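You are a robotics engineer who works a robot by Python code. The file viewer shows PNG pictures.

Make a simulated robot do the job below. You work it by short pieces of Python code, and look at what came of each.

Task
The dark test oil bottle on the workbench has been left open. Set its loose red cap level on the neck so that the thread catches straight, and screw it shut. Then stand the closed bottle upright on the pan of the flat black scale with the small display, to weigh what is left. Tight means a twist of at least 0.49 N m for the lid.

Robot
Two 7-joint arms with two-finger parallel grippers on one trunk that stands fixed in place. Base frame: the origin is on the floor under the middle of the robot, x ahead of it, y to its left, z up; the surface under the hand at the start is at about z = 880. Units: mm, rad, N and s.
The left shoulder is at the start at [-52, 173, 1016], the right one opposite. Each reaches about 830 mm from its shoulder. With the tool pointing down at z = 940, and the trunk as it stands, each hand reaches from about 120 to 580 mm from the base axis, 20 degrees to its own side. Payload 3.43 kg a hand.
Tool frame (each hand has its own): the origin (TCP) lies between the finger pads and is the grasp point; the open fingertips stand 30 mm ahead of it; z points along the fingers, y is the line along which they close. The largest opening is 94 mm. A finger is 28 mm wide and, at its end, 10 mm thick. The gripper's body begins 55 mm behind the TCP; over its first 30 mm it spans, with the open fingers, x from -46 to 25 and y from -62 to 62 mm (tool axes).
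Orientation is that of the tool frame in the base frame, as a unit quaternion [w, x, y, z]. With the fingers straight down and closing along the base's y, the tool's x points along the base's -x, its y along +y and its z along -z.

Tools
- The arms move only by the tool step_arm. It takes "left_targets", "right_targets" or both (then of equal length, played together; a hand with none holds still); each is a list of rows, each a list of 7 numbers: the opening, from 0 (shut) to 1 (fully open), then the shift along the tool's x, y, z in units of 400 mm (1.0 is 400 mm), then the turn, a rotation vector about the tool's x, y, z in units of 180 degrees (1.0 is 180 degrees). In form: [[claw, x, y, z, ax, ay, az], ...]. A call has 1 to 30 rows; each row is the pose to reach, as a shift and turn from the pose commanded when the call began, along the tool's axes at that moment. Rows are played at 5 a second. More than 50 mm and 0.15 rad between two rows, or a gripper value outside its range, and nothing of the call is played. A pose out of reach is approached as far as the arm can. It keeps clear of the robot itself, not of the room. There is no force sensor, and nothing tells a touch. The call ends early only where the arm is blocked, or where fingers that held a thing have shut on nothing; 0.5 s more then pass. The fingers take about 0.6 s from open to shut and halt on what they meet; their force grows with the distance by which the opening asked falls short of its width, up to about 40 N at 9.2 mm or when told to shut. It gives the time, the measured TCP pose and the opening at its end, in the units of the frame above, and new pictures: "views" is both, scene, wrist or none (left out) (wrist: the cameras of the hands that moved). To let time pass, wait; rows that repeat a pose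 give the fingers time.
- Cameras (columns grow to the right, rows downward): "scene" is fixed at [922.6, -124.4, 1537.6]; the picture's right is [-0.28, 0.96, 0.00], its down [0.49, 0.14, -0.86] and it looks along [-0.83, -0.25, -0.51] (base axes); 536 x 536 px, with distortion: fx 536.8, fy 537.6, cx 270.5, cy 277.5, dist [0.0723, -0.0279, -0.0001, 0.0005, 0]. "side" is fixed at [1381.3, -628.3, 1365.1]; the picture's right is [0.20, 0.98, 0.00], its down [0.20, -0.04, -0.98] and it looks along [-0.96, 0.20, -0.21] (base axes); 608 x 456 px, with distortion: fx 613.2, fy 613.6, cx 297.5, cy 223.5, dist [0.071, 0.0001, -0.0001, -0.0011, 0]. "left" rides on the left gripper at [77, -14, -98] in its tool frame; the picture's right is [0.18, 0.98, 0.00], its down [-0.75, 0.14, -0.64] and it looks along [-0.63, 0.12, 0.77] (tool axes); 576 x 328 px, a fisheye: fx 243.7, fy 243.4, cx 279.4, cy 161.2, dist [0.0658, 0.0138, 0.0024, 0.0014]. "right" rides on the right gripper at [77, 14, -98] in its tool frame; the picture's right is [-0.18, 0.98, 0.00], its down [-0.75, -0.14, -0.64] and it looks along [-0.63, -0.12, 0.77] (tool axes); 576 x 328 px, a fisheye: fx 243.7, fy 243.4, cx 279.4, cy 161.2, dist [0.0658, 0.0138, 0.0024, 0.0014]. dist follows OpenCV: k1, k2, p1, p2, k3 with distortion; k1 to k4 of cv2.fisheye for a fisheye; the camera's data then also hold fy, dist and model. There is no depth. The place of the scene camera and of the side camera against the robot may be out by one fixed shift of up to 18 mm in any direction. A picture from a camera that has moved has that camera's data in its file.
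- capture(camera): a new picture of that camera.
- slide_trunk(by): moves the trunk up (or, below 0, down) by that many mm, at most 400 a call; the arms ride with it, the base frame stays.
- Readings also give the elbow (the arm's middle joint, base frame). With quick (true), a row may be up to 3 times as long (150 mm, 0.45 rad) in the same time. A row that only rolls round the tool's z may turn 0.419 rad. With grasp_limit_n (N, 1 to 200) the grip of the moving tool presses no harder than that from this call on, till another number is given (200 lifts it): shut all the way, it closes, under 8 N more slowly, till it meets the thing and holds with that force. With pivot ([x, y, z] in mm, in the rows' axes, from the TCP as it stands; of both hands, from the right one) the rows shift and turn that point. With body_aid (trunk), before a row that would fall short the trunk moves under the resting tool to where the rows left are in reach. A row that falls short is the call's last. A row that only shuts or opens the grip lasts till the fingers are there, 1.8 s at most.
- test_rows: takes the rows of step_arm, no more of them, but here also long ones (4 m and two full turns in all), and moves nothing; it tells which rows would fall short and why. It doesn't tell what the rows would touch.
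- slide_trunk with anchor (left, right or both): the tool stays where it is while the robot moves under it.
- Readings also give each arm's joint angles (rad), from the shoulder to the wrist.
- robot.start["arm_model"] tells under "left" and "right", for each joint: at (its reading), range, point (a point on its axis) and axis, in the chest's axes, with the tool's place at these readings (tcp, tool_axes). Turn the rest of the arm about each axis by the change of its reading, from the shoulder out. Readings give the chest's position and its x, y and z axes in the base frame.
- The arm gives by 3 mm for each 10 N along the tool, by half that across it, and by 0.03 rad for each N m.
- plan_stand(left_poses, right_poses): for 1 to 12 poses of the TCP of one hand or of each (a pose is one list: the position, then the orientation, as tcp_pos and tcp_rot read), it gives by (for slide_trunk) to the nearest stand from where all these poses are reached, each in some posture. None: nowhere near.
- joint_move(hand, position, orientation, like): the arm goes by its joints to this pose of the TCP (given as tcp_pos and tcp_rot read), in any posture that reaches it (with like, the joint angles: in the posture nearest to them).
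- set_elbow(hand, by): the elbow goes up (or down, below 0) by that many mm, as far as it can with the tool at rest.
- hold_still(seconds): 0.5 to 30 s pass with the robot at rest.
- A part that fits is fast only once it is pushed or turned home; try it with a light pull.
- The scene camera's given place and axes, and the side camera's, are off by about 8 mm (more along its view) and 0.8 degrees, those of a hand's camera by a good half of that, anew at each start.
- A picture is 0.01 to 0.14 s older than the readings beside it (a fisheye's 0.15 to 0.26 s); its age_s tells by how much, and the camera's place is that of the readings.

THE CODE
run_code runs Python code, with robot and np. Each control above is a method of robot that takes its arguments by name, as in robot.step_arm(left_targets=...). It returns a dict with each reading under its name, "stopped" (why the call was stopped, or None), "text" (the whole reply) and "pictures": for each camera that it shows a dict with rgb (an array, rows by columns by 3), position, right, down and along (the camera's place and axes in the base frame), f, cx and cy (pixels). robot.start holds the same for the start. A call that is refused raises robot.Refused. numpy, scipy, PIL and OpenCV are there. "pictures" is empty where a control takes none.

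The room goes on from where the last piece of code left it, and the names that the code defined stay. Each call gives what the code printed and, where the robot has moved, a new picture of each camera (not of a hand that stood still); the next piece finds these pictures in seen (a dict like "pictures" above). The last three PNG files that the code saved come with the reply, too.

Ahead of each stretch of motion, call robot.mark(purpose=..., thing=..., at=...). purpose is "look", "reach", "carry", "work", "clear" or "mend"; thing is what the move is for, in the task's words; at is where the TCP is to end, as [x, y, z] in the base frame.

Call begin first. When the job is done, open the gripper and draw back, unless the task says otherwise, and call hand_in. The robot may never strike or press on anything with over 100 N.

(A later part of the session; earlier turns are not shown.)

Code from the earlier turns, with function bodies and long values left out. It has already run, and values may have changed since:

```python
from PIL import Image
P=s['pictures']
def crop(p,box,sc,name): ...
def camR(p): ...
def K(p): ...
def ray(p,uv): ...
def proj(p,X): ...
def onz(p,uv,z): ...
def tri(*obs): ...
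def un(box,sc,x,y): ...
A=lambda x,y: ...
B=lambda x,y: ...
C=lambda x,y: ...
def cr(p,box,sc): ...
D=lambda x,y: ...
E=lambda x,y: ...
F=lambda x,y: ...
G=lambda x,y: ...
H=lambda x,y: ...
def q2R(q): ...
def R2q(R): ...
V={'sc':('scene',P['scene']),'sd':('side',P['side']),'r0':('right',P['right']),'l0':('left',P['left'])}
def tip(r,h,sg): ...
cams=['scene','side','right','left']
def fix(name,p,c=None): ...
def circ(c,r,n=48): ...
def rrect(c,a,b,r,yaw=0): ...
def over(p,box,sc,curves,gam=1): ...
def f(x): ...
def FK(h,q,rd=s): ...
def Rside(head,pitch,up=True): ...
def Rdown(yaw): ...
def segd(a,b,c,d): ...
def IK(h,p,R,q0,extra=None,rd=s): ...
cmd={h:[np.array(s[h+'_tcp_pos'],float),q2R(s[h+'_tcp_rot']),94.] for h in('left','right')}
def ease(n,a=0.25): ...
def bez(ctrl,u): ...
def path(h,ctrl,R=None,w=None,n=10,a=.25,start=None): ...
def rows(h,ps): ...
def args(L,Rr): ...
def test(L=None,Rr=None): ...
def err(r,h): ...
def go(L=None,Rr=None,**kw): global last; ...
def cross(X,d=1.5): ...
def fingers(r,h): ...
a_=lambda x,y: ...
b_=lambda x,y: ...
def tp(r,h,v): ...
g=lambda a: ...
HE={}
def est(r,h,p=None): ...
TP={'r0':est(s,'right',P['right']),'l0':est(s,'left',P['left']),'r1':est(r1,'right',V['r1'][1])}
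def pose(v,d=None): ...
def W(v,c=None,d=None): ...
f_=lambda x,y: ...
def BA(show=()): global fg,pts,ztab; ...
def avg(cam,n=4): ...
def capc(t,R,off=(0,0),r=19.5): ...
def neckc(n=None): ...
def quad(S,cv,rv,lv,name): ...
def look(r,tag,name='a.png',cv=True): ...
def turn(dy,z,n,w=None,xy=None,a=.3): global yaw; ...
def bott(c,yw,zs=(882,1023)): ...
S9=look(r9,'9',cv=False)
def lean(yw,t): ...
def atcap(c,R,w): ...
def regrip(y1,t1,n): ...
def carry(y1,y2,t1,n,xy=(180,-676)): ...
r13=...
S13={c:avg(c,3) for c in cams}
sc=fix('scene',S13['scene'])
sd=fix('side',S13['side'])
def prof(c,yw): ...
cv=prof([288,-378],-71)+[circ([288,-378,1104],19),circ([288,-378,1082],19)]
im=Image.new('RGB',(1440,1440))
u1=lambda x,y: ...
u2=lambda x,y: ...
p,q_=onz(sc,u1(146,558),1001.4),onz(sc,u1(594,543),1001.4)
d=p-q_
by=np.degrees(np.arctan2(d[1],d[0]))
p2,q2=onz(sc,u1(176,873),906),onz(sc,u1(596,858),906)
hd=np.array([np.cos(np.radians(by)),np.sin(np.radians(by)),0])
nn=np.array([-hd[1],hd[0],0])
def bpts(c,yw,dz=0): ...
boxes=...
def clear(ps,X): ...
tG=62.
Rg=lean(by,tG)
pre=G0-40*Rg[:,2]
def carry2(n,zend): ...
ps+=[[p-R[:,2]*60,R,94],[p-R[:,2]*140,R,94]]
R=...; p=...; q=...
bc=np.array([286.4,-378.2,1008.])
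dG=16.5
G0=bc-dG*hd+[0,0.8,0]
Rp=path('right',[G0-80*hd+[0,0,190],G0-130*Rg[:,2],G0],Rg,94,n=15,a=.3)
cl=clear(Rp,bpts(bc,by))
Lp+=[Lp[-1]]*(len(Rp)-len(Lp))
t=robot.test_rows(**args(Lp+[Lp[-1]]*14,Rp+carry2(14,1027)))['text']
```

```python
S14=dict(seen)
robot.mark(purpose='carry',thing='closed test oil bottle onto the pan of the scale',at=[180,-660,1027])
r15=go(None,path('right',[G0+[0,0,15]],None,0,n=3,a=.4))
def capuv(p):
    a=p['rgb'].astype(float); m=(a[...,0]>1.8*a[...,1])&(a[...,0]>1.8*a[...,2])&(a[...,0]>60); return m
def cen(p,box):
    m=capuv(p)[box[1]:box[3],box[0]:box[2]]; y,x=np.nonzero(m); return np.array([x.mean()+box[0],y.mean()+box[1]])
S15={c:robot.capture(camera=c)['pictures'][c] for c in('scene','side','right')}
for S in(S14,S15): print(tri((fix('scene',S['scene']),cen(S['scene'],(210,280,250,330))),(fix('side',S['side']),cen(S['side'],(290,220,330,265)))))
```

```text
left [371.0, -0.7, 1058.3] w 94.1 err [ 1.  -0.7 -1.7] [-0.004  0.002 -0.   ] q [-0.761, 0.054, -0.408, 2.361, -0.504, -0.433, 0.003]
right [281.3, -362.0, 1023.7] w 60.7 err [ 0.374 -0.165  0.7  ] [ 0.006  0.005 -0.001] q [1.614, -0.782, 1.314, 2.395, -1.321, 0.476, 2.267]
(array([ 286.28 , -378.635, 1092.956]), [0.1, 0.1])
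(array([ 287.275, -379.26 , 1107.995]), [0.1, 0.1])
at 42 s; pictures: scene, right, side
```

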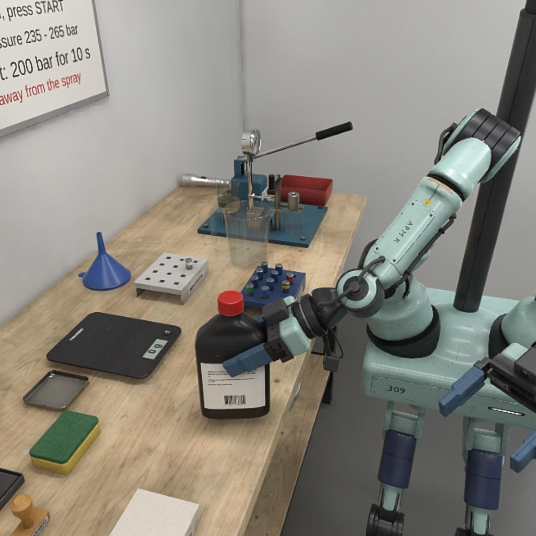

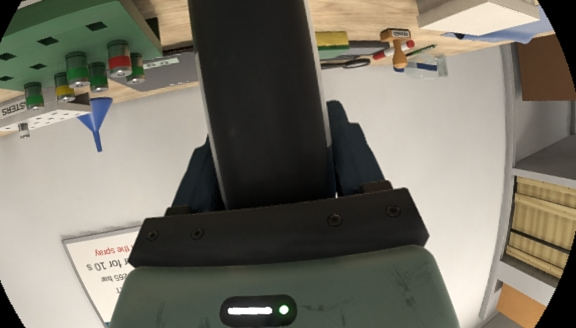

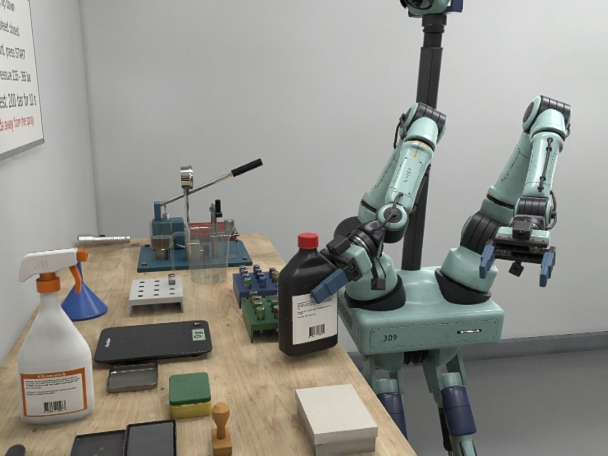

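```python
c0=G0+dG*hd+[0,0,15]; u=ease(19,.3)
c=bez([c0,c0+[0,0,50],c0+[0,-30,50],[320,-560,1065],[180,-676,1068],[180,-676,1068],[180,-676,1026]],u); Rp=[]
for ci,k in zip(c,u):
    yw=by+(-88-by)*k; Rp.append([ci-dG*np.array([np.cos(np.radians(yw)),np.sin(np.radians(yw)),0]),lean(yw,tG),0])
p,R,_=Rp[-1]
t=robot.test_rows(**args(None,Rp+[[p-R[:,2]*d,R,94] for d in(30,70,110)]))['text'];print(t,c.round().tolist())
if t.startswith('every'):
    r16=go(None,Rp)
    S16={c:robot.capture(camera=c)['pictures'][c] for c in('scene','side','right')}
    im=Image.new('RGB',(1500,900)); im.paste(cr(S16['scene'],(40,220,190,400),5),(0,0)); im.paste(cr(S16['side'],(80,200,230,380),5),(750,0)); im.save('a.png')
```

```text
every row is in reach [[286.0, -377.0, 1025.0], [286.0, -378.0, 1033.0], [287.0, -382.0, 1044.0], [287.0, -395.0, 1055.0], [287.0, -416.0, 1062.0], [285.0, -442.0, 1065.0], [281.0, -470.0, 1067.0], [275.0, -497.0, 1067.0], [268.0, -523.0, 1068.0], [258.0, -550.0, 1067.0], [247.0, -575.0, 1067.0], [235.0, -600.0, 1066.0], [221.0, -624.0, 1064.0], [206.0, -646.0, 1061.0], [192.0, -663.0, 1056.0], [183.0, -673.0, 1047.0], [180.0, -676.0, 1036.0], [180.0, -676.0, 1028.0], [180.0, -676.0, 1026.0]]
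left [371.1, -0.4, 1059.4] w 94.1 err [ 1.1 -0.4 -0.6] [-0.004  0.002 -0.   ] q [-0.759, 0.058, -0.408, 2.363, -0.503, -0.438, 0.002]
right [178.8, -660.4, 1027.8] w 60.7 err [-0.624 -0.89   1.8  ] [ 0.002 -0.001  0.005] q [1.861, -0.024, 0.99, 2.009, -1.925, 0.637, 2.229]
at 47 s; pictures: scene, right, side, a.png
```

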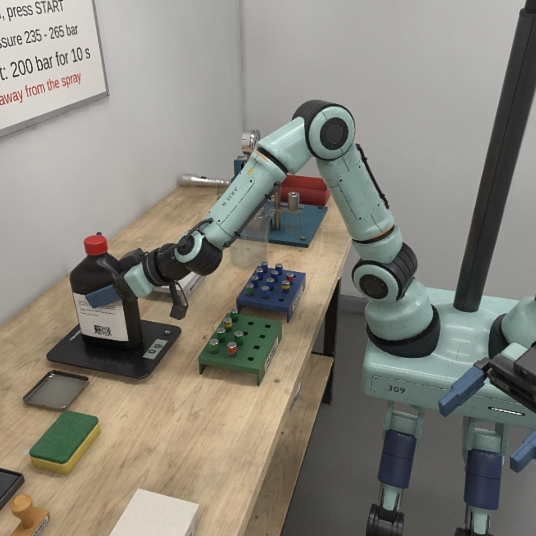

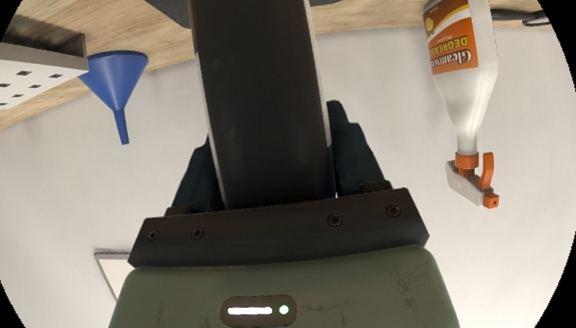

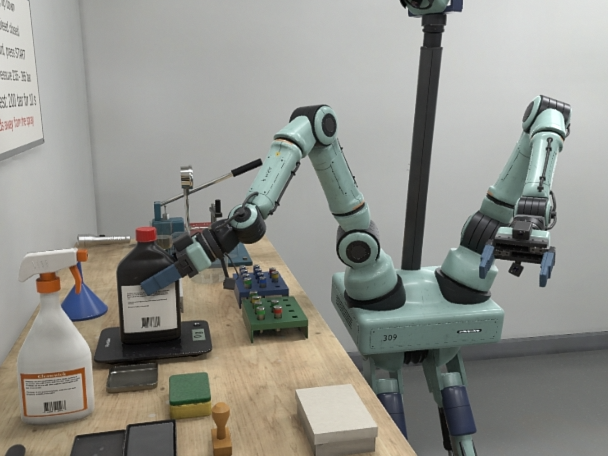

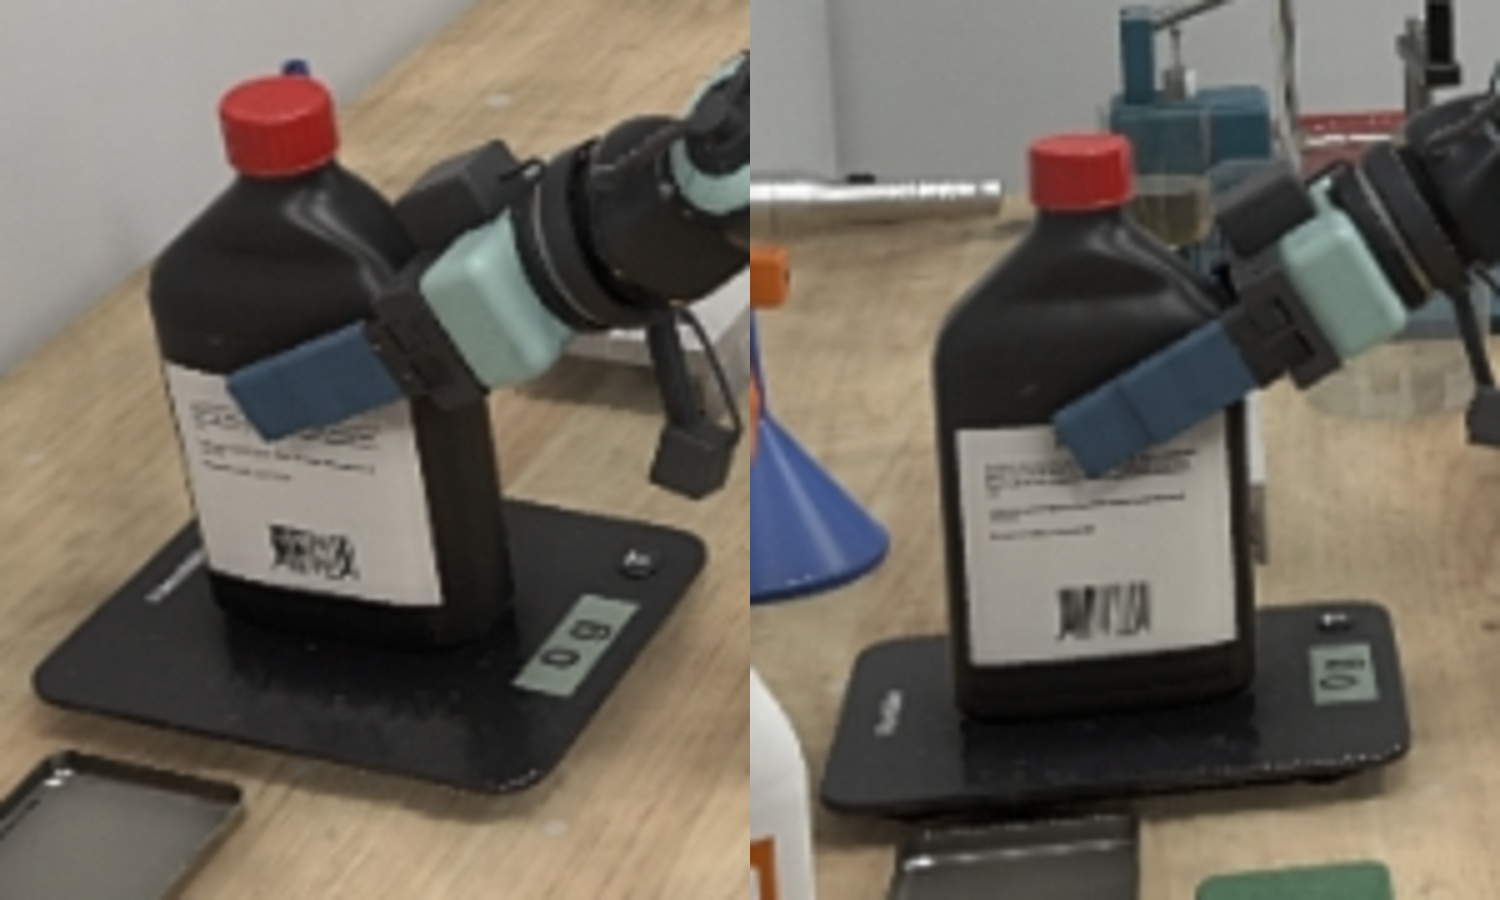

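```python
r17=go(None,path('right',[cmd['right'][0]-[0,0,2]],None,0,n=1))
S17={c:robot.capture(camera=c)['pictures'][c] for c in('scene','side','right')}
for S in(S16,S17): print(tri((fix('scene',S['scene']),cen(S['scene'],(75,225,115,265))),(fix('side',S['side']),cen(S['side'],(128,218,165,250)))))
im=Image.new('RGB',(1500,900)); im.paste(cr(S17['scene'],(40,220,190,400),5),(0,0)); im.paste(cr(S17['side'],(80,200,230,380),5),(750,0)); im.save('a.png')
```

```text
left [371.1, -0.2, 1059.5] w 94.1 err [ 1.1 -0.2 -0.5] [-0.004  0.002 -0.   ] q [-0.759, 0.058, -0.408, 2.363, -0.503, -0.438, 0.002]
right [178.0, -659.3, 1026.5] w 60.7 err [-1.424  0.21   2.5  ] [0.    0.001 0.001] q [1.859, -0.019, 0.99, 2.011, -1.932, 0.644, 2.232]
(array([ 179.924, -677.812, 1110.86 ]), [0.1, 0.1])
(array([ 179.35 , -677.702, 1110.608]), [0.0, 0.0])
at 48 s; pictures: scene, side, a.png
```

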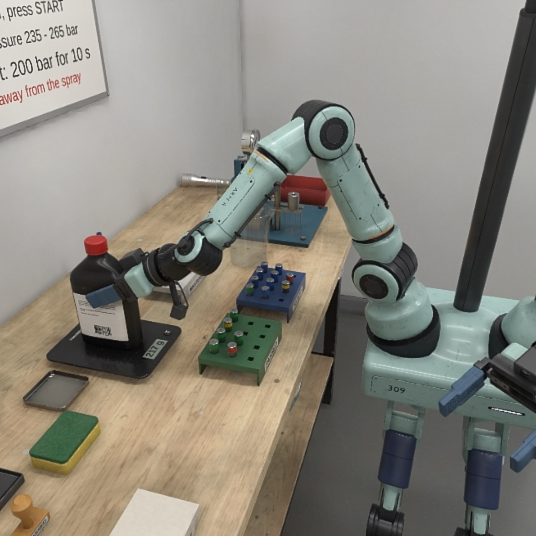

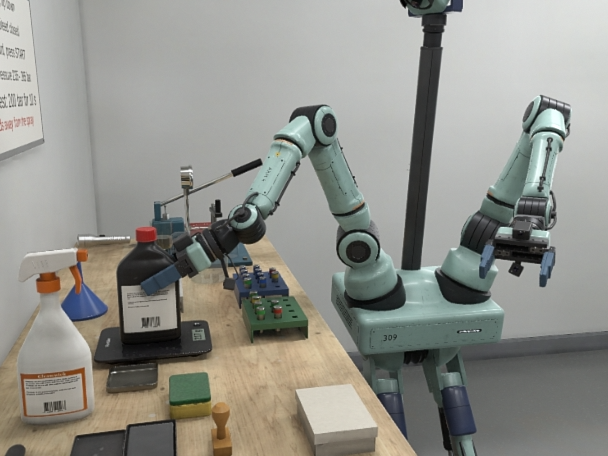

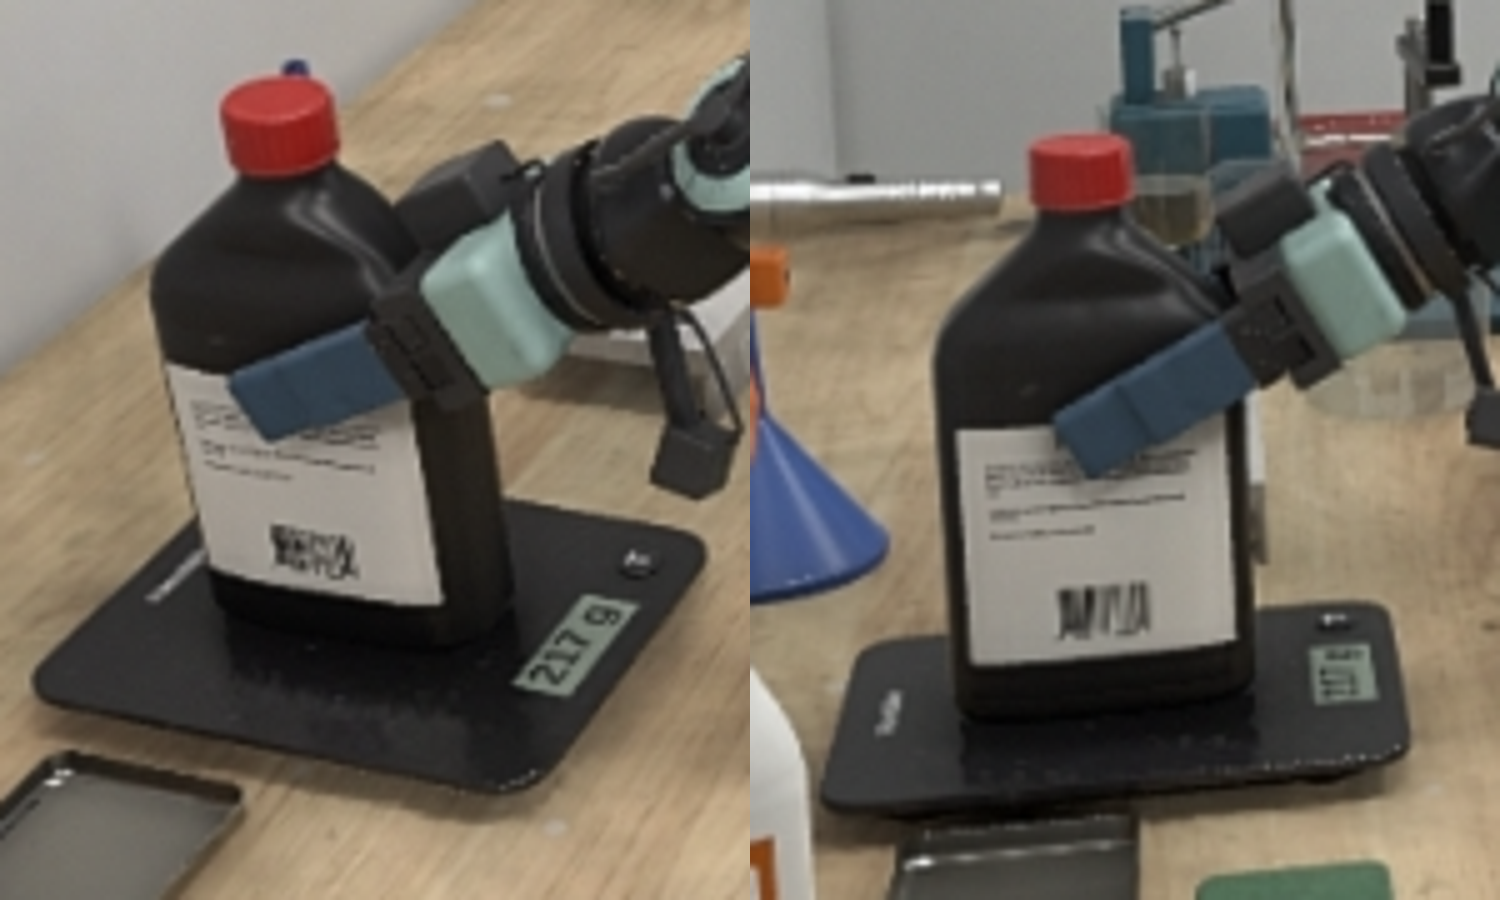

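```python
p,R,_=cmd['right']; st=[p,R,94]
end=p-R[:,2]*140+[0,0,15]
Rp=[st]+path('right',[p-R[:,2]*80,end],None,94,n=7,a=.35,start=st)
t=robot.test_rows(**args(None,Rp))['text'];print(t)
if t.startswith('every'):
    robot.mark(purpose='clear',thing='closed test oil bottle on the scale',at=list(end))
    r18=go(None,Rp)
    S18={c:robot.capture(camera=c)['pictures'][c] for c in('scene','side','right')}
    print(tri((fix('scene',S18['scene']),cen(S18['scene'],(75,225,115,265))),(fix('side',S18['side']),cen(S18['side'],(128,218,165,250)))))
    im=Image.new('RGB',(1500,900)); im.paste(cr(S18['scene'],(40,220,190,400),5),(0,0)); im.paste(cr(S18['side'],(80,200,230,380),5),(750,0)); im.save('a.png')
    df=np.abs(S18['scene']['rgb'].astype(int)-P['scene']['rgb']).clip(0,85).astype(np.uint8)*3; Image.fromarray(df).resize((1072,1072)).save('b.png')
```

```text
every row is in reach
left [371.0, -0.6, 1058.6] w 94.1 err [ 1.  -0.6 -1.4] [-0.005  0.004 -0.001] q [-0.759, 0.056, -0.408, 2.363, -0.504, -0.436, 0.003]
right [175.1, -535.9, 1106.2] w 94.0 err [-0.01   0.073  1.474] [0.001 0.002 0.004] q [1.588, -0.569, 0.721, 2.218, -1.286, 0.449, 1.84]
(array([ 179.693, -677.603, 1110.323]), [0.1, 0.1])
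at 51 s; pictures: scene, right, side, a.png, b.png
```

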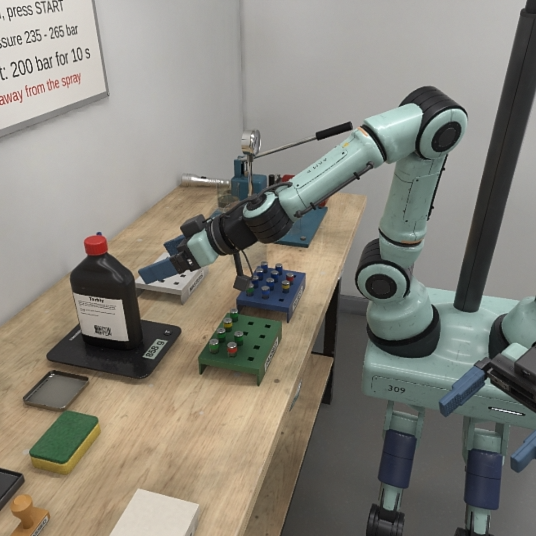

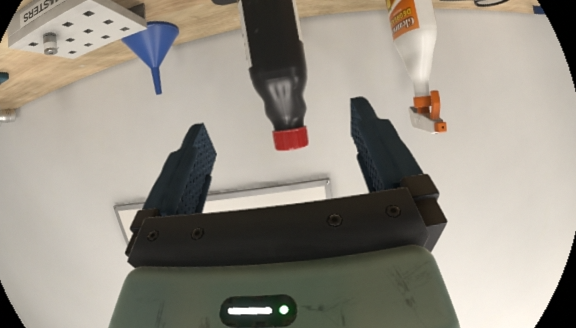

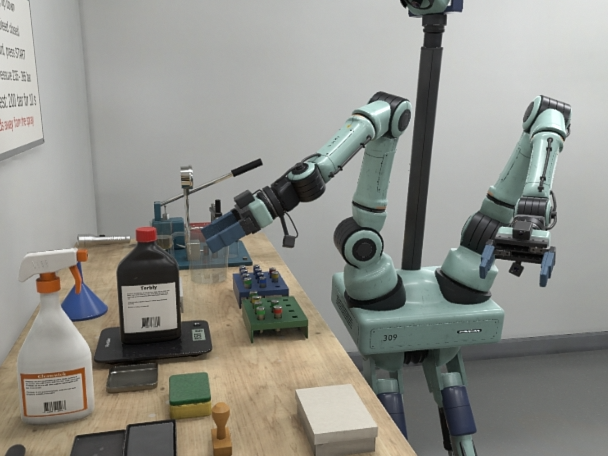

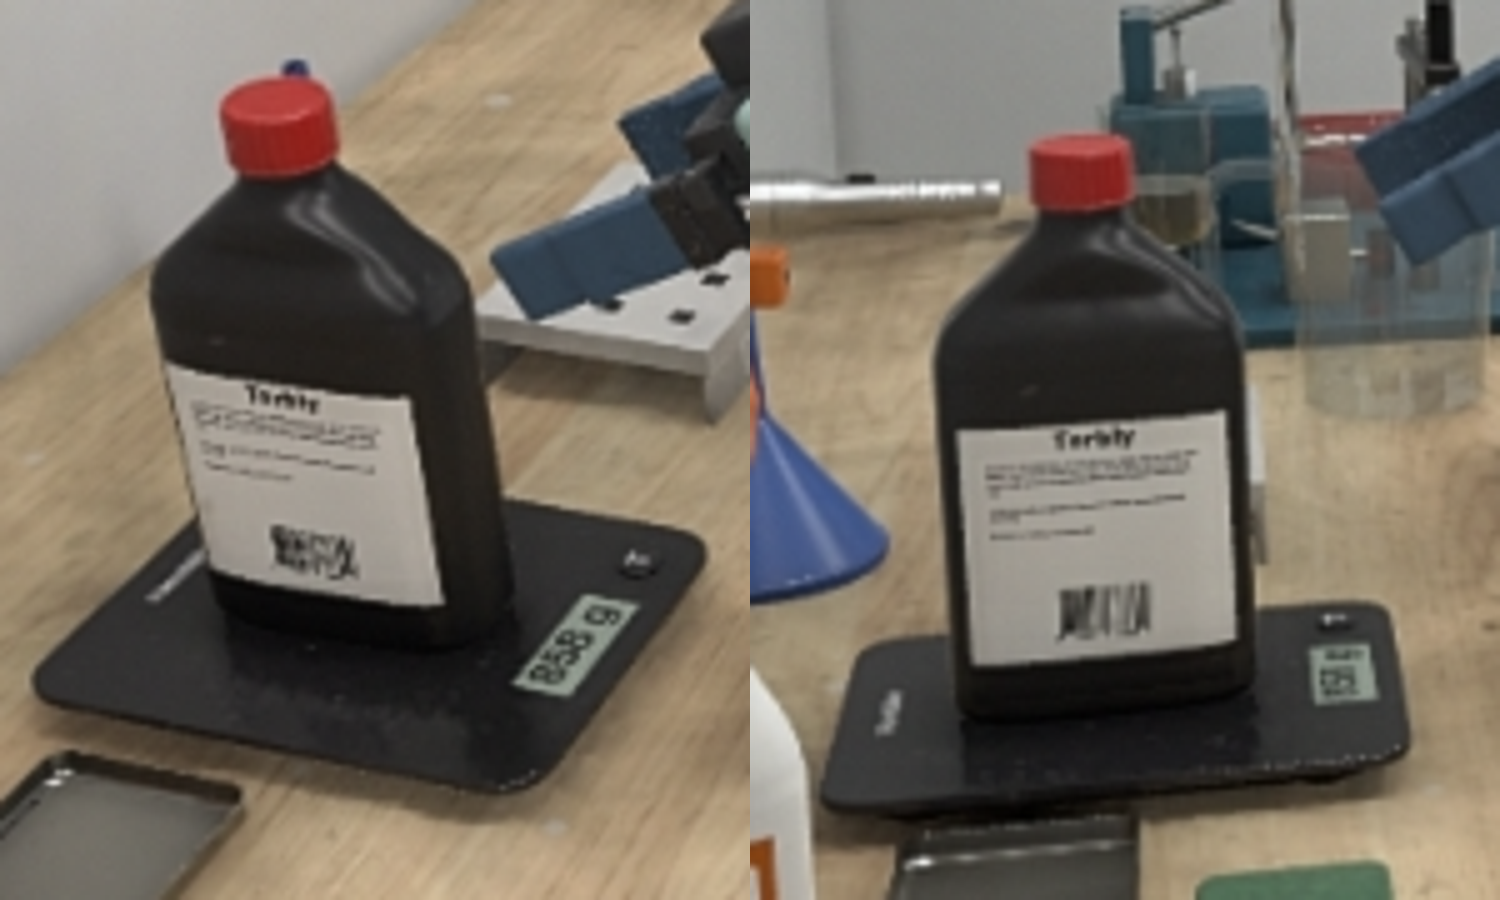

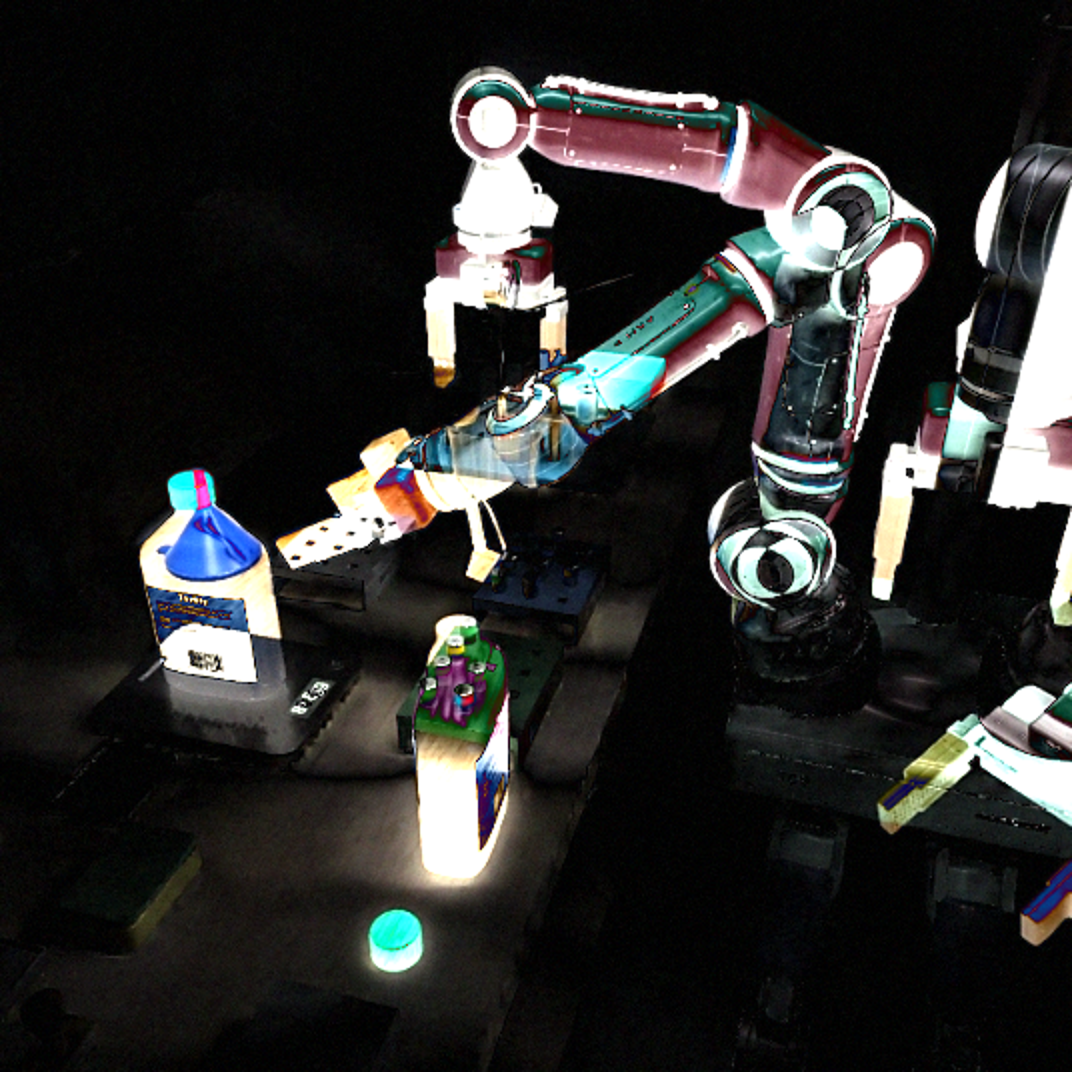

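Request:
hand_in()

```text
Handed in.
```

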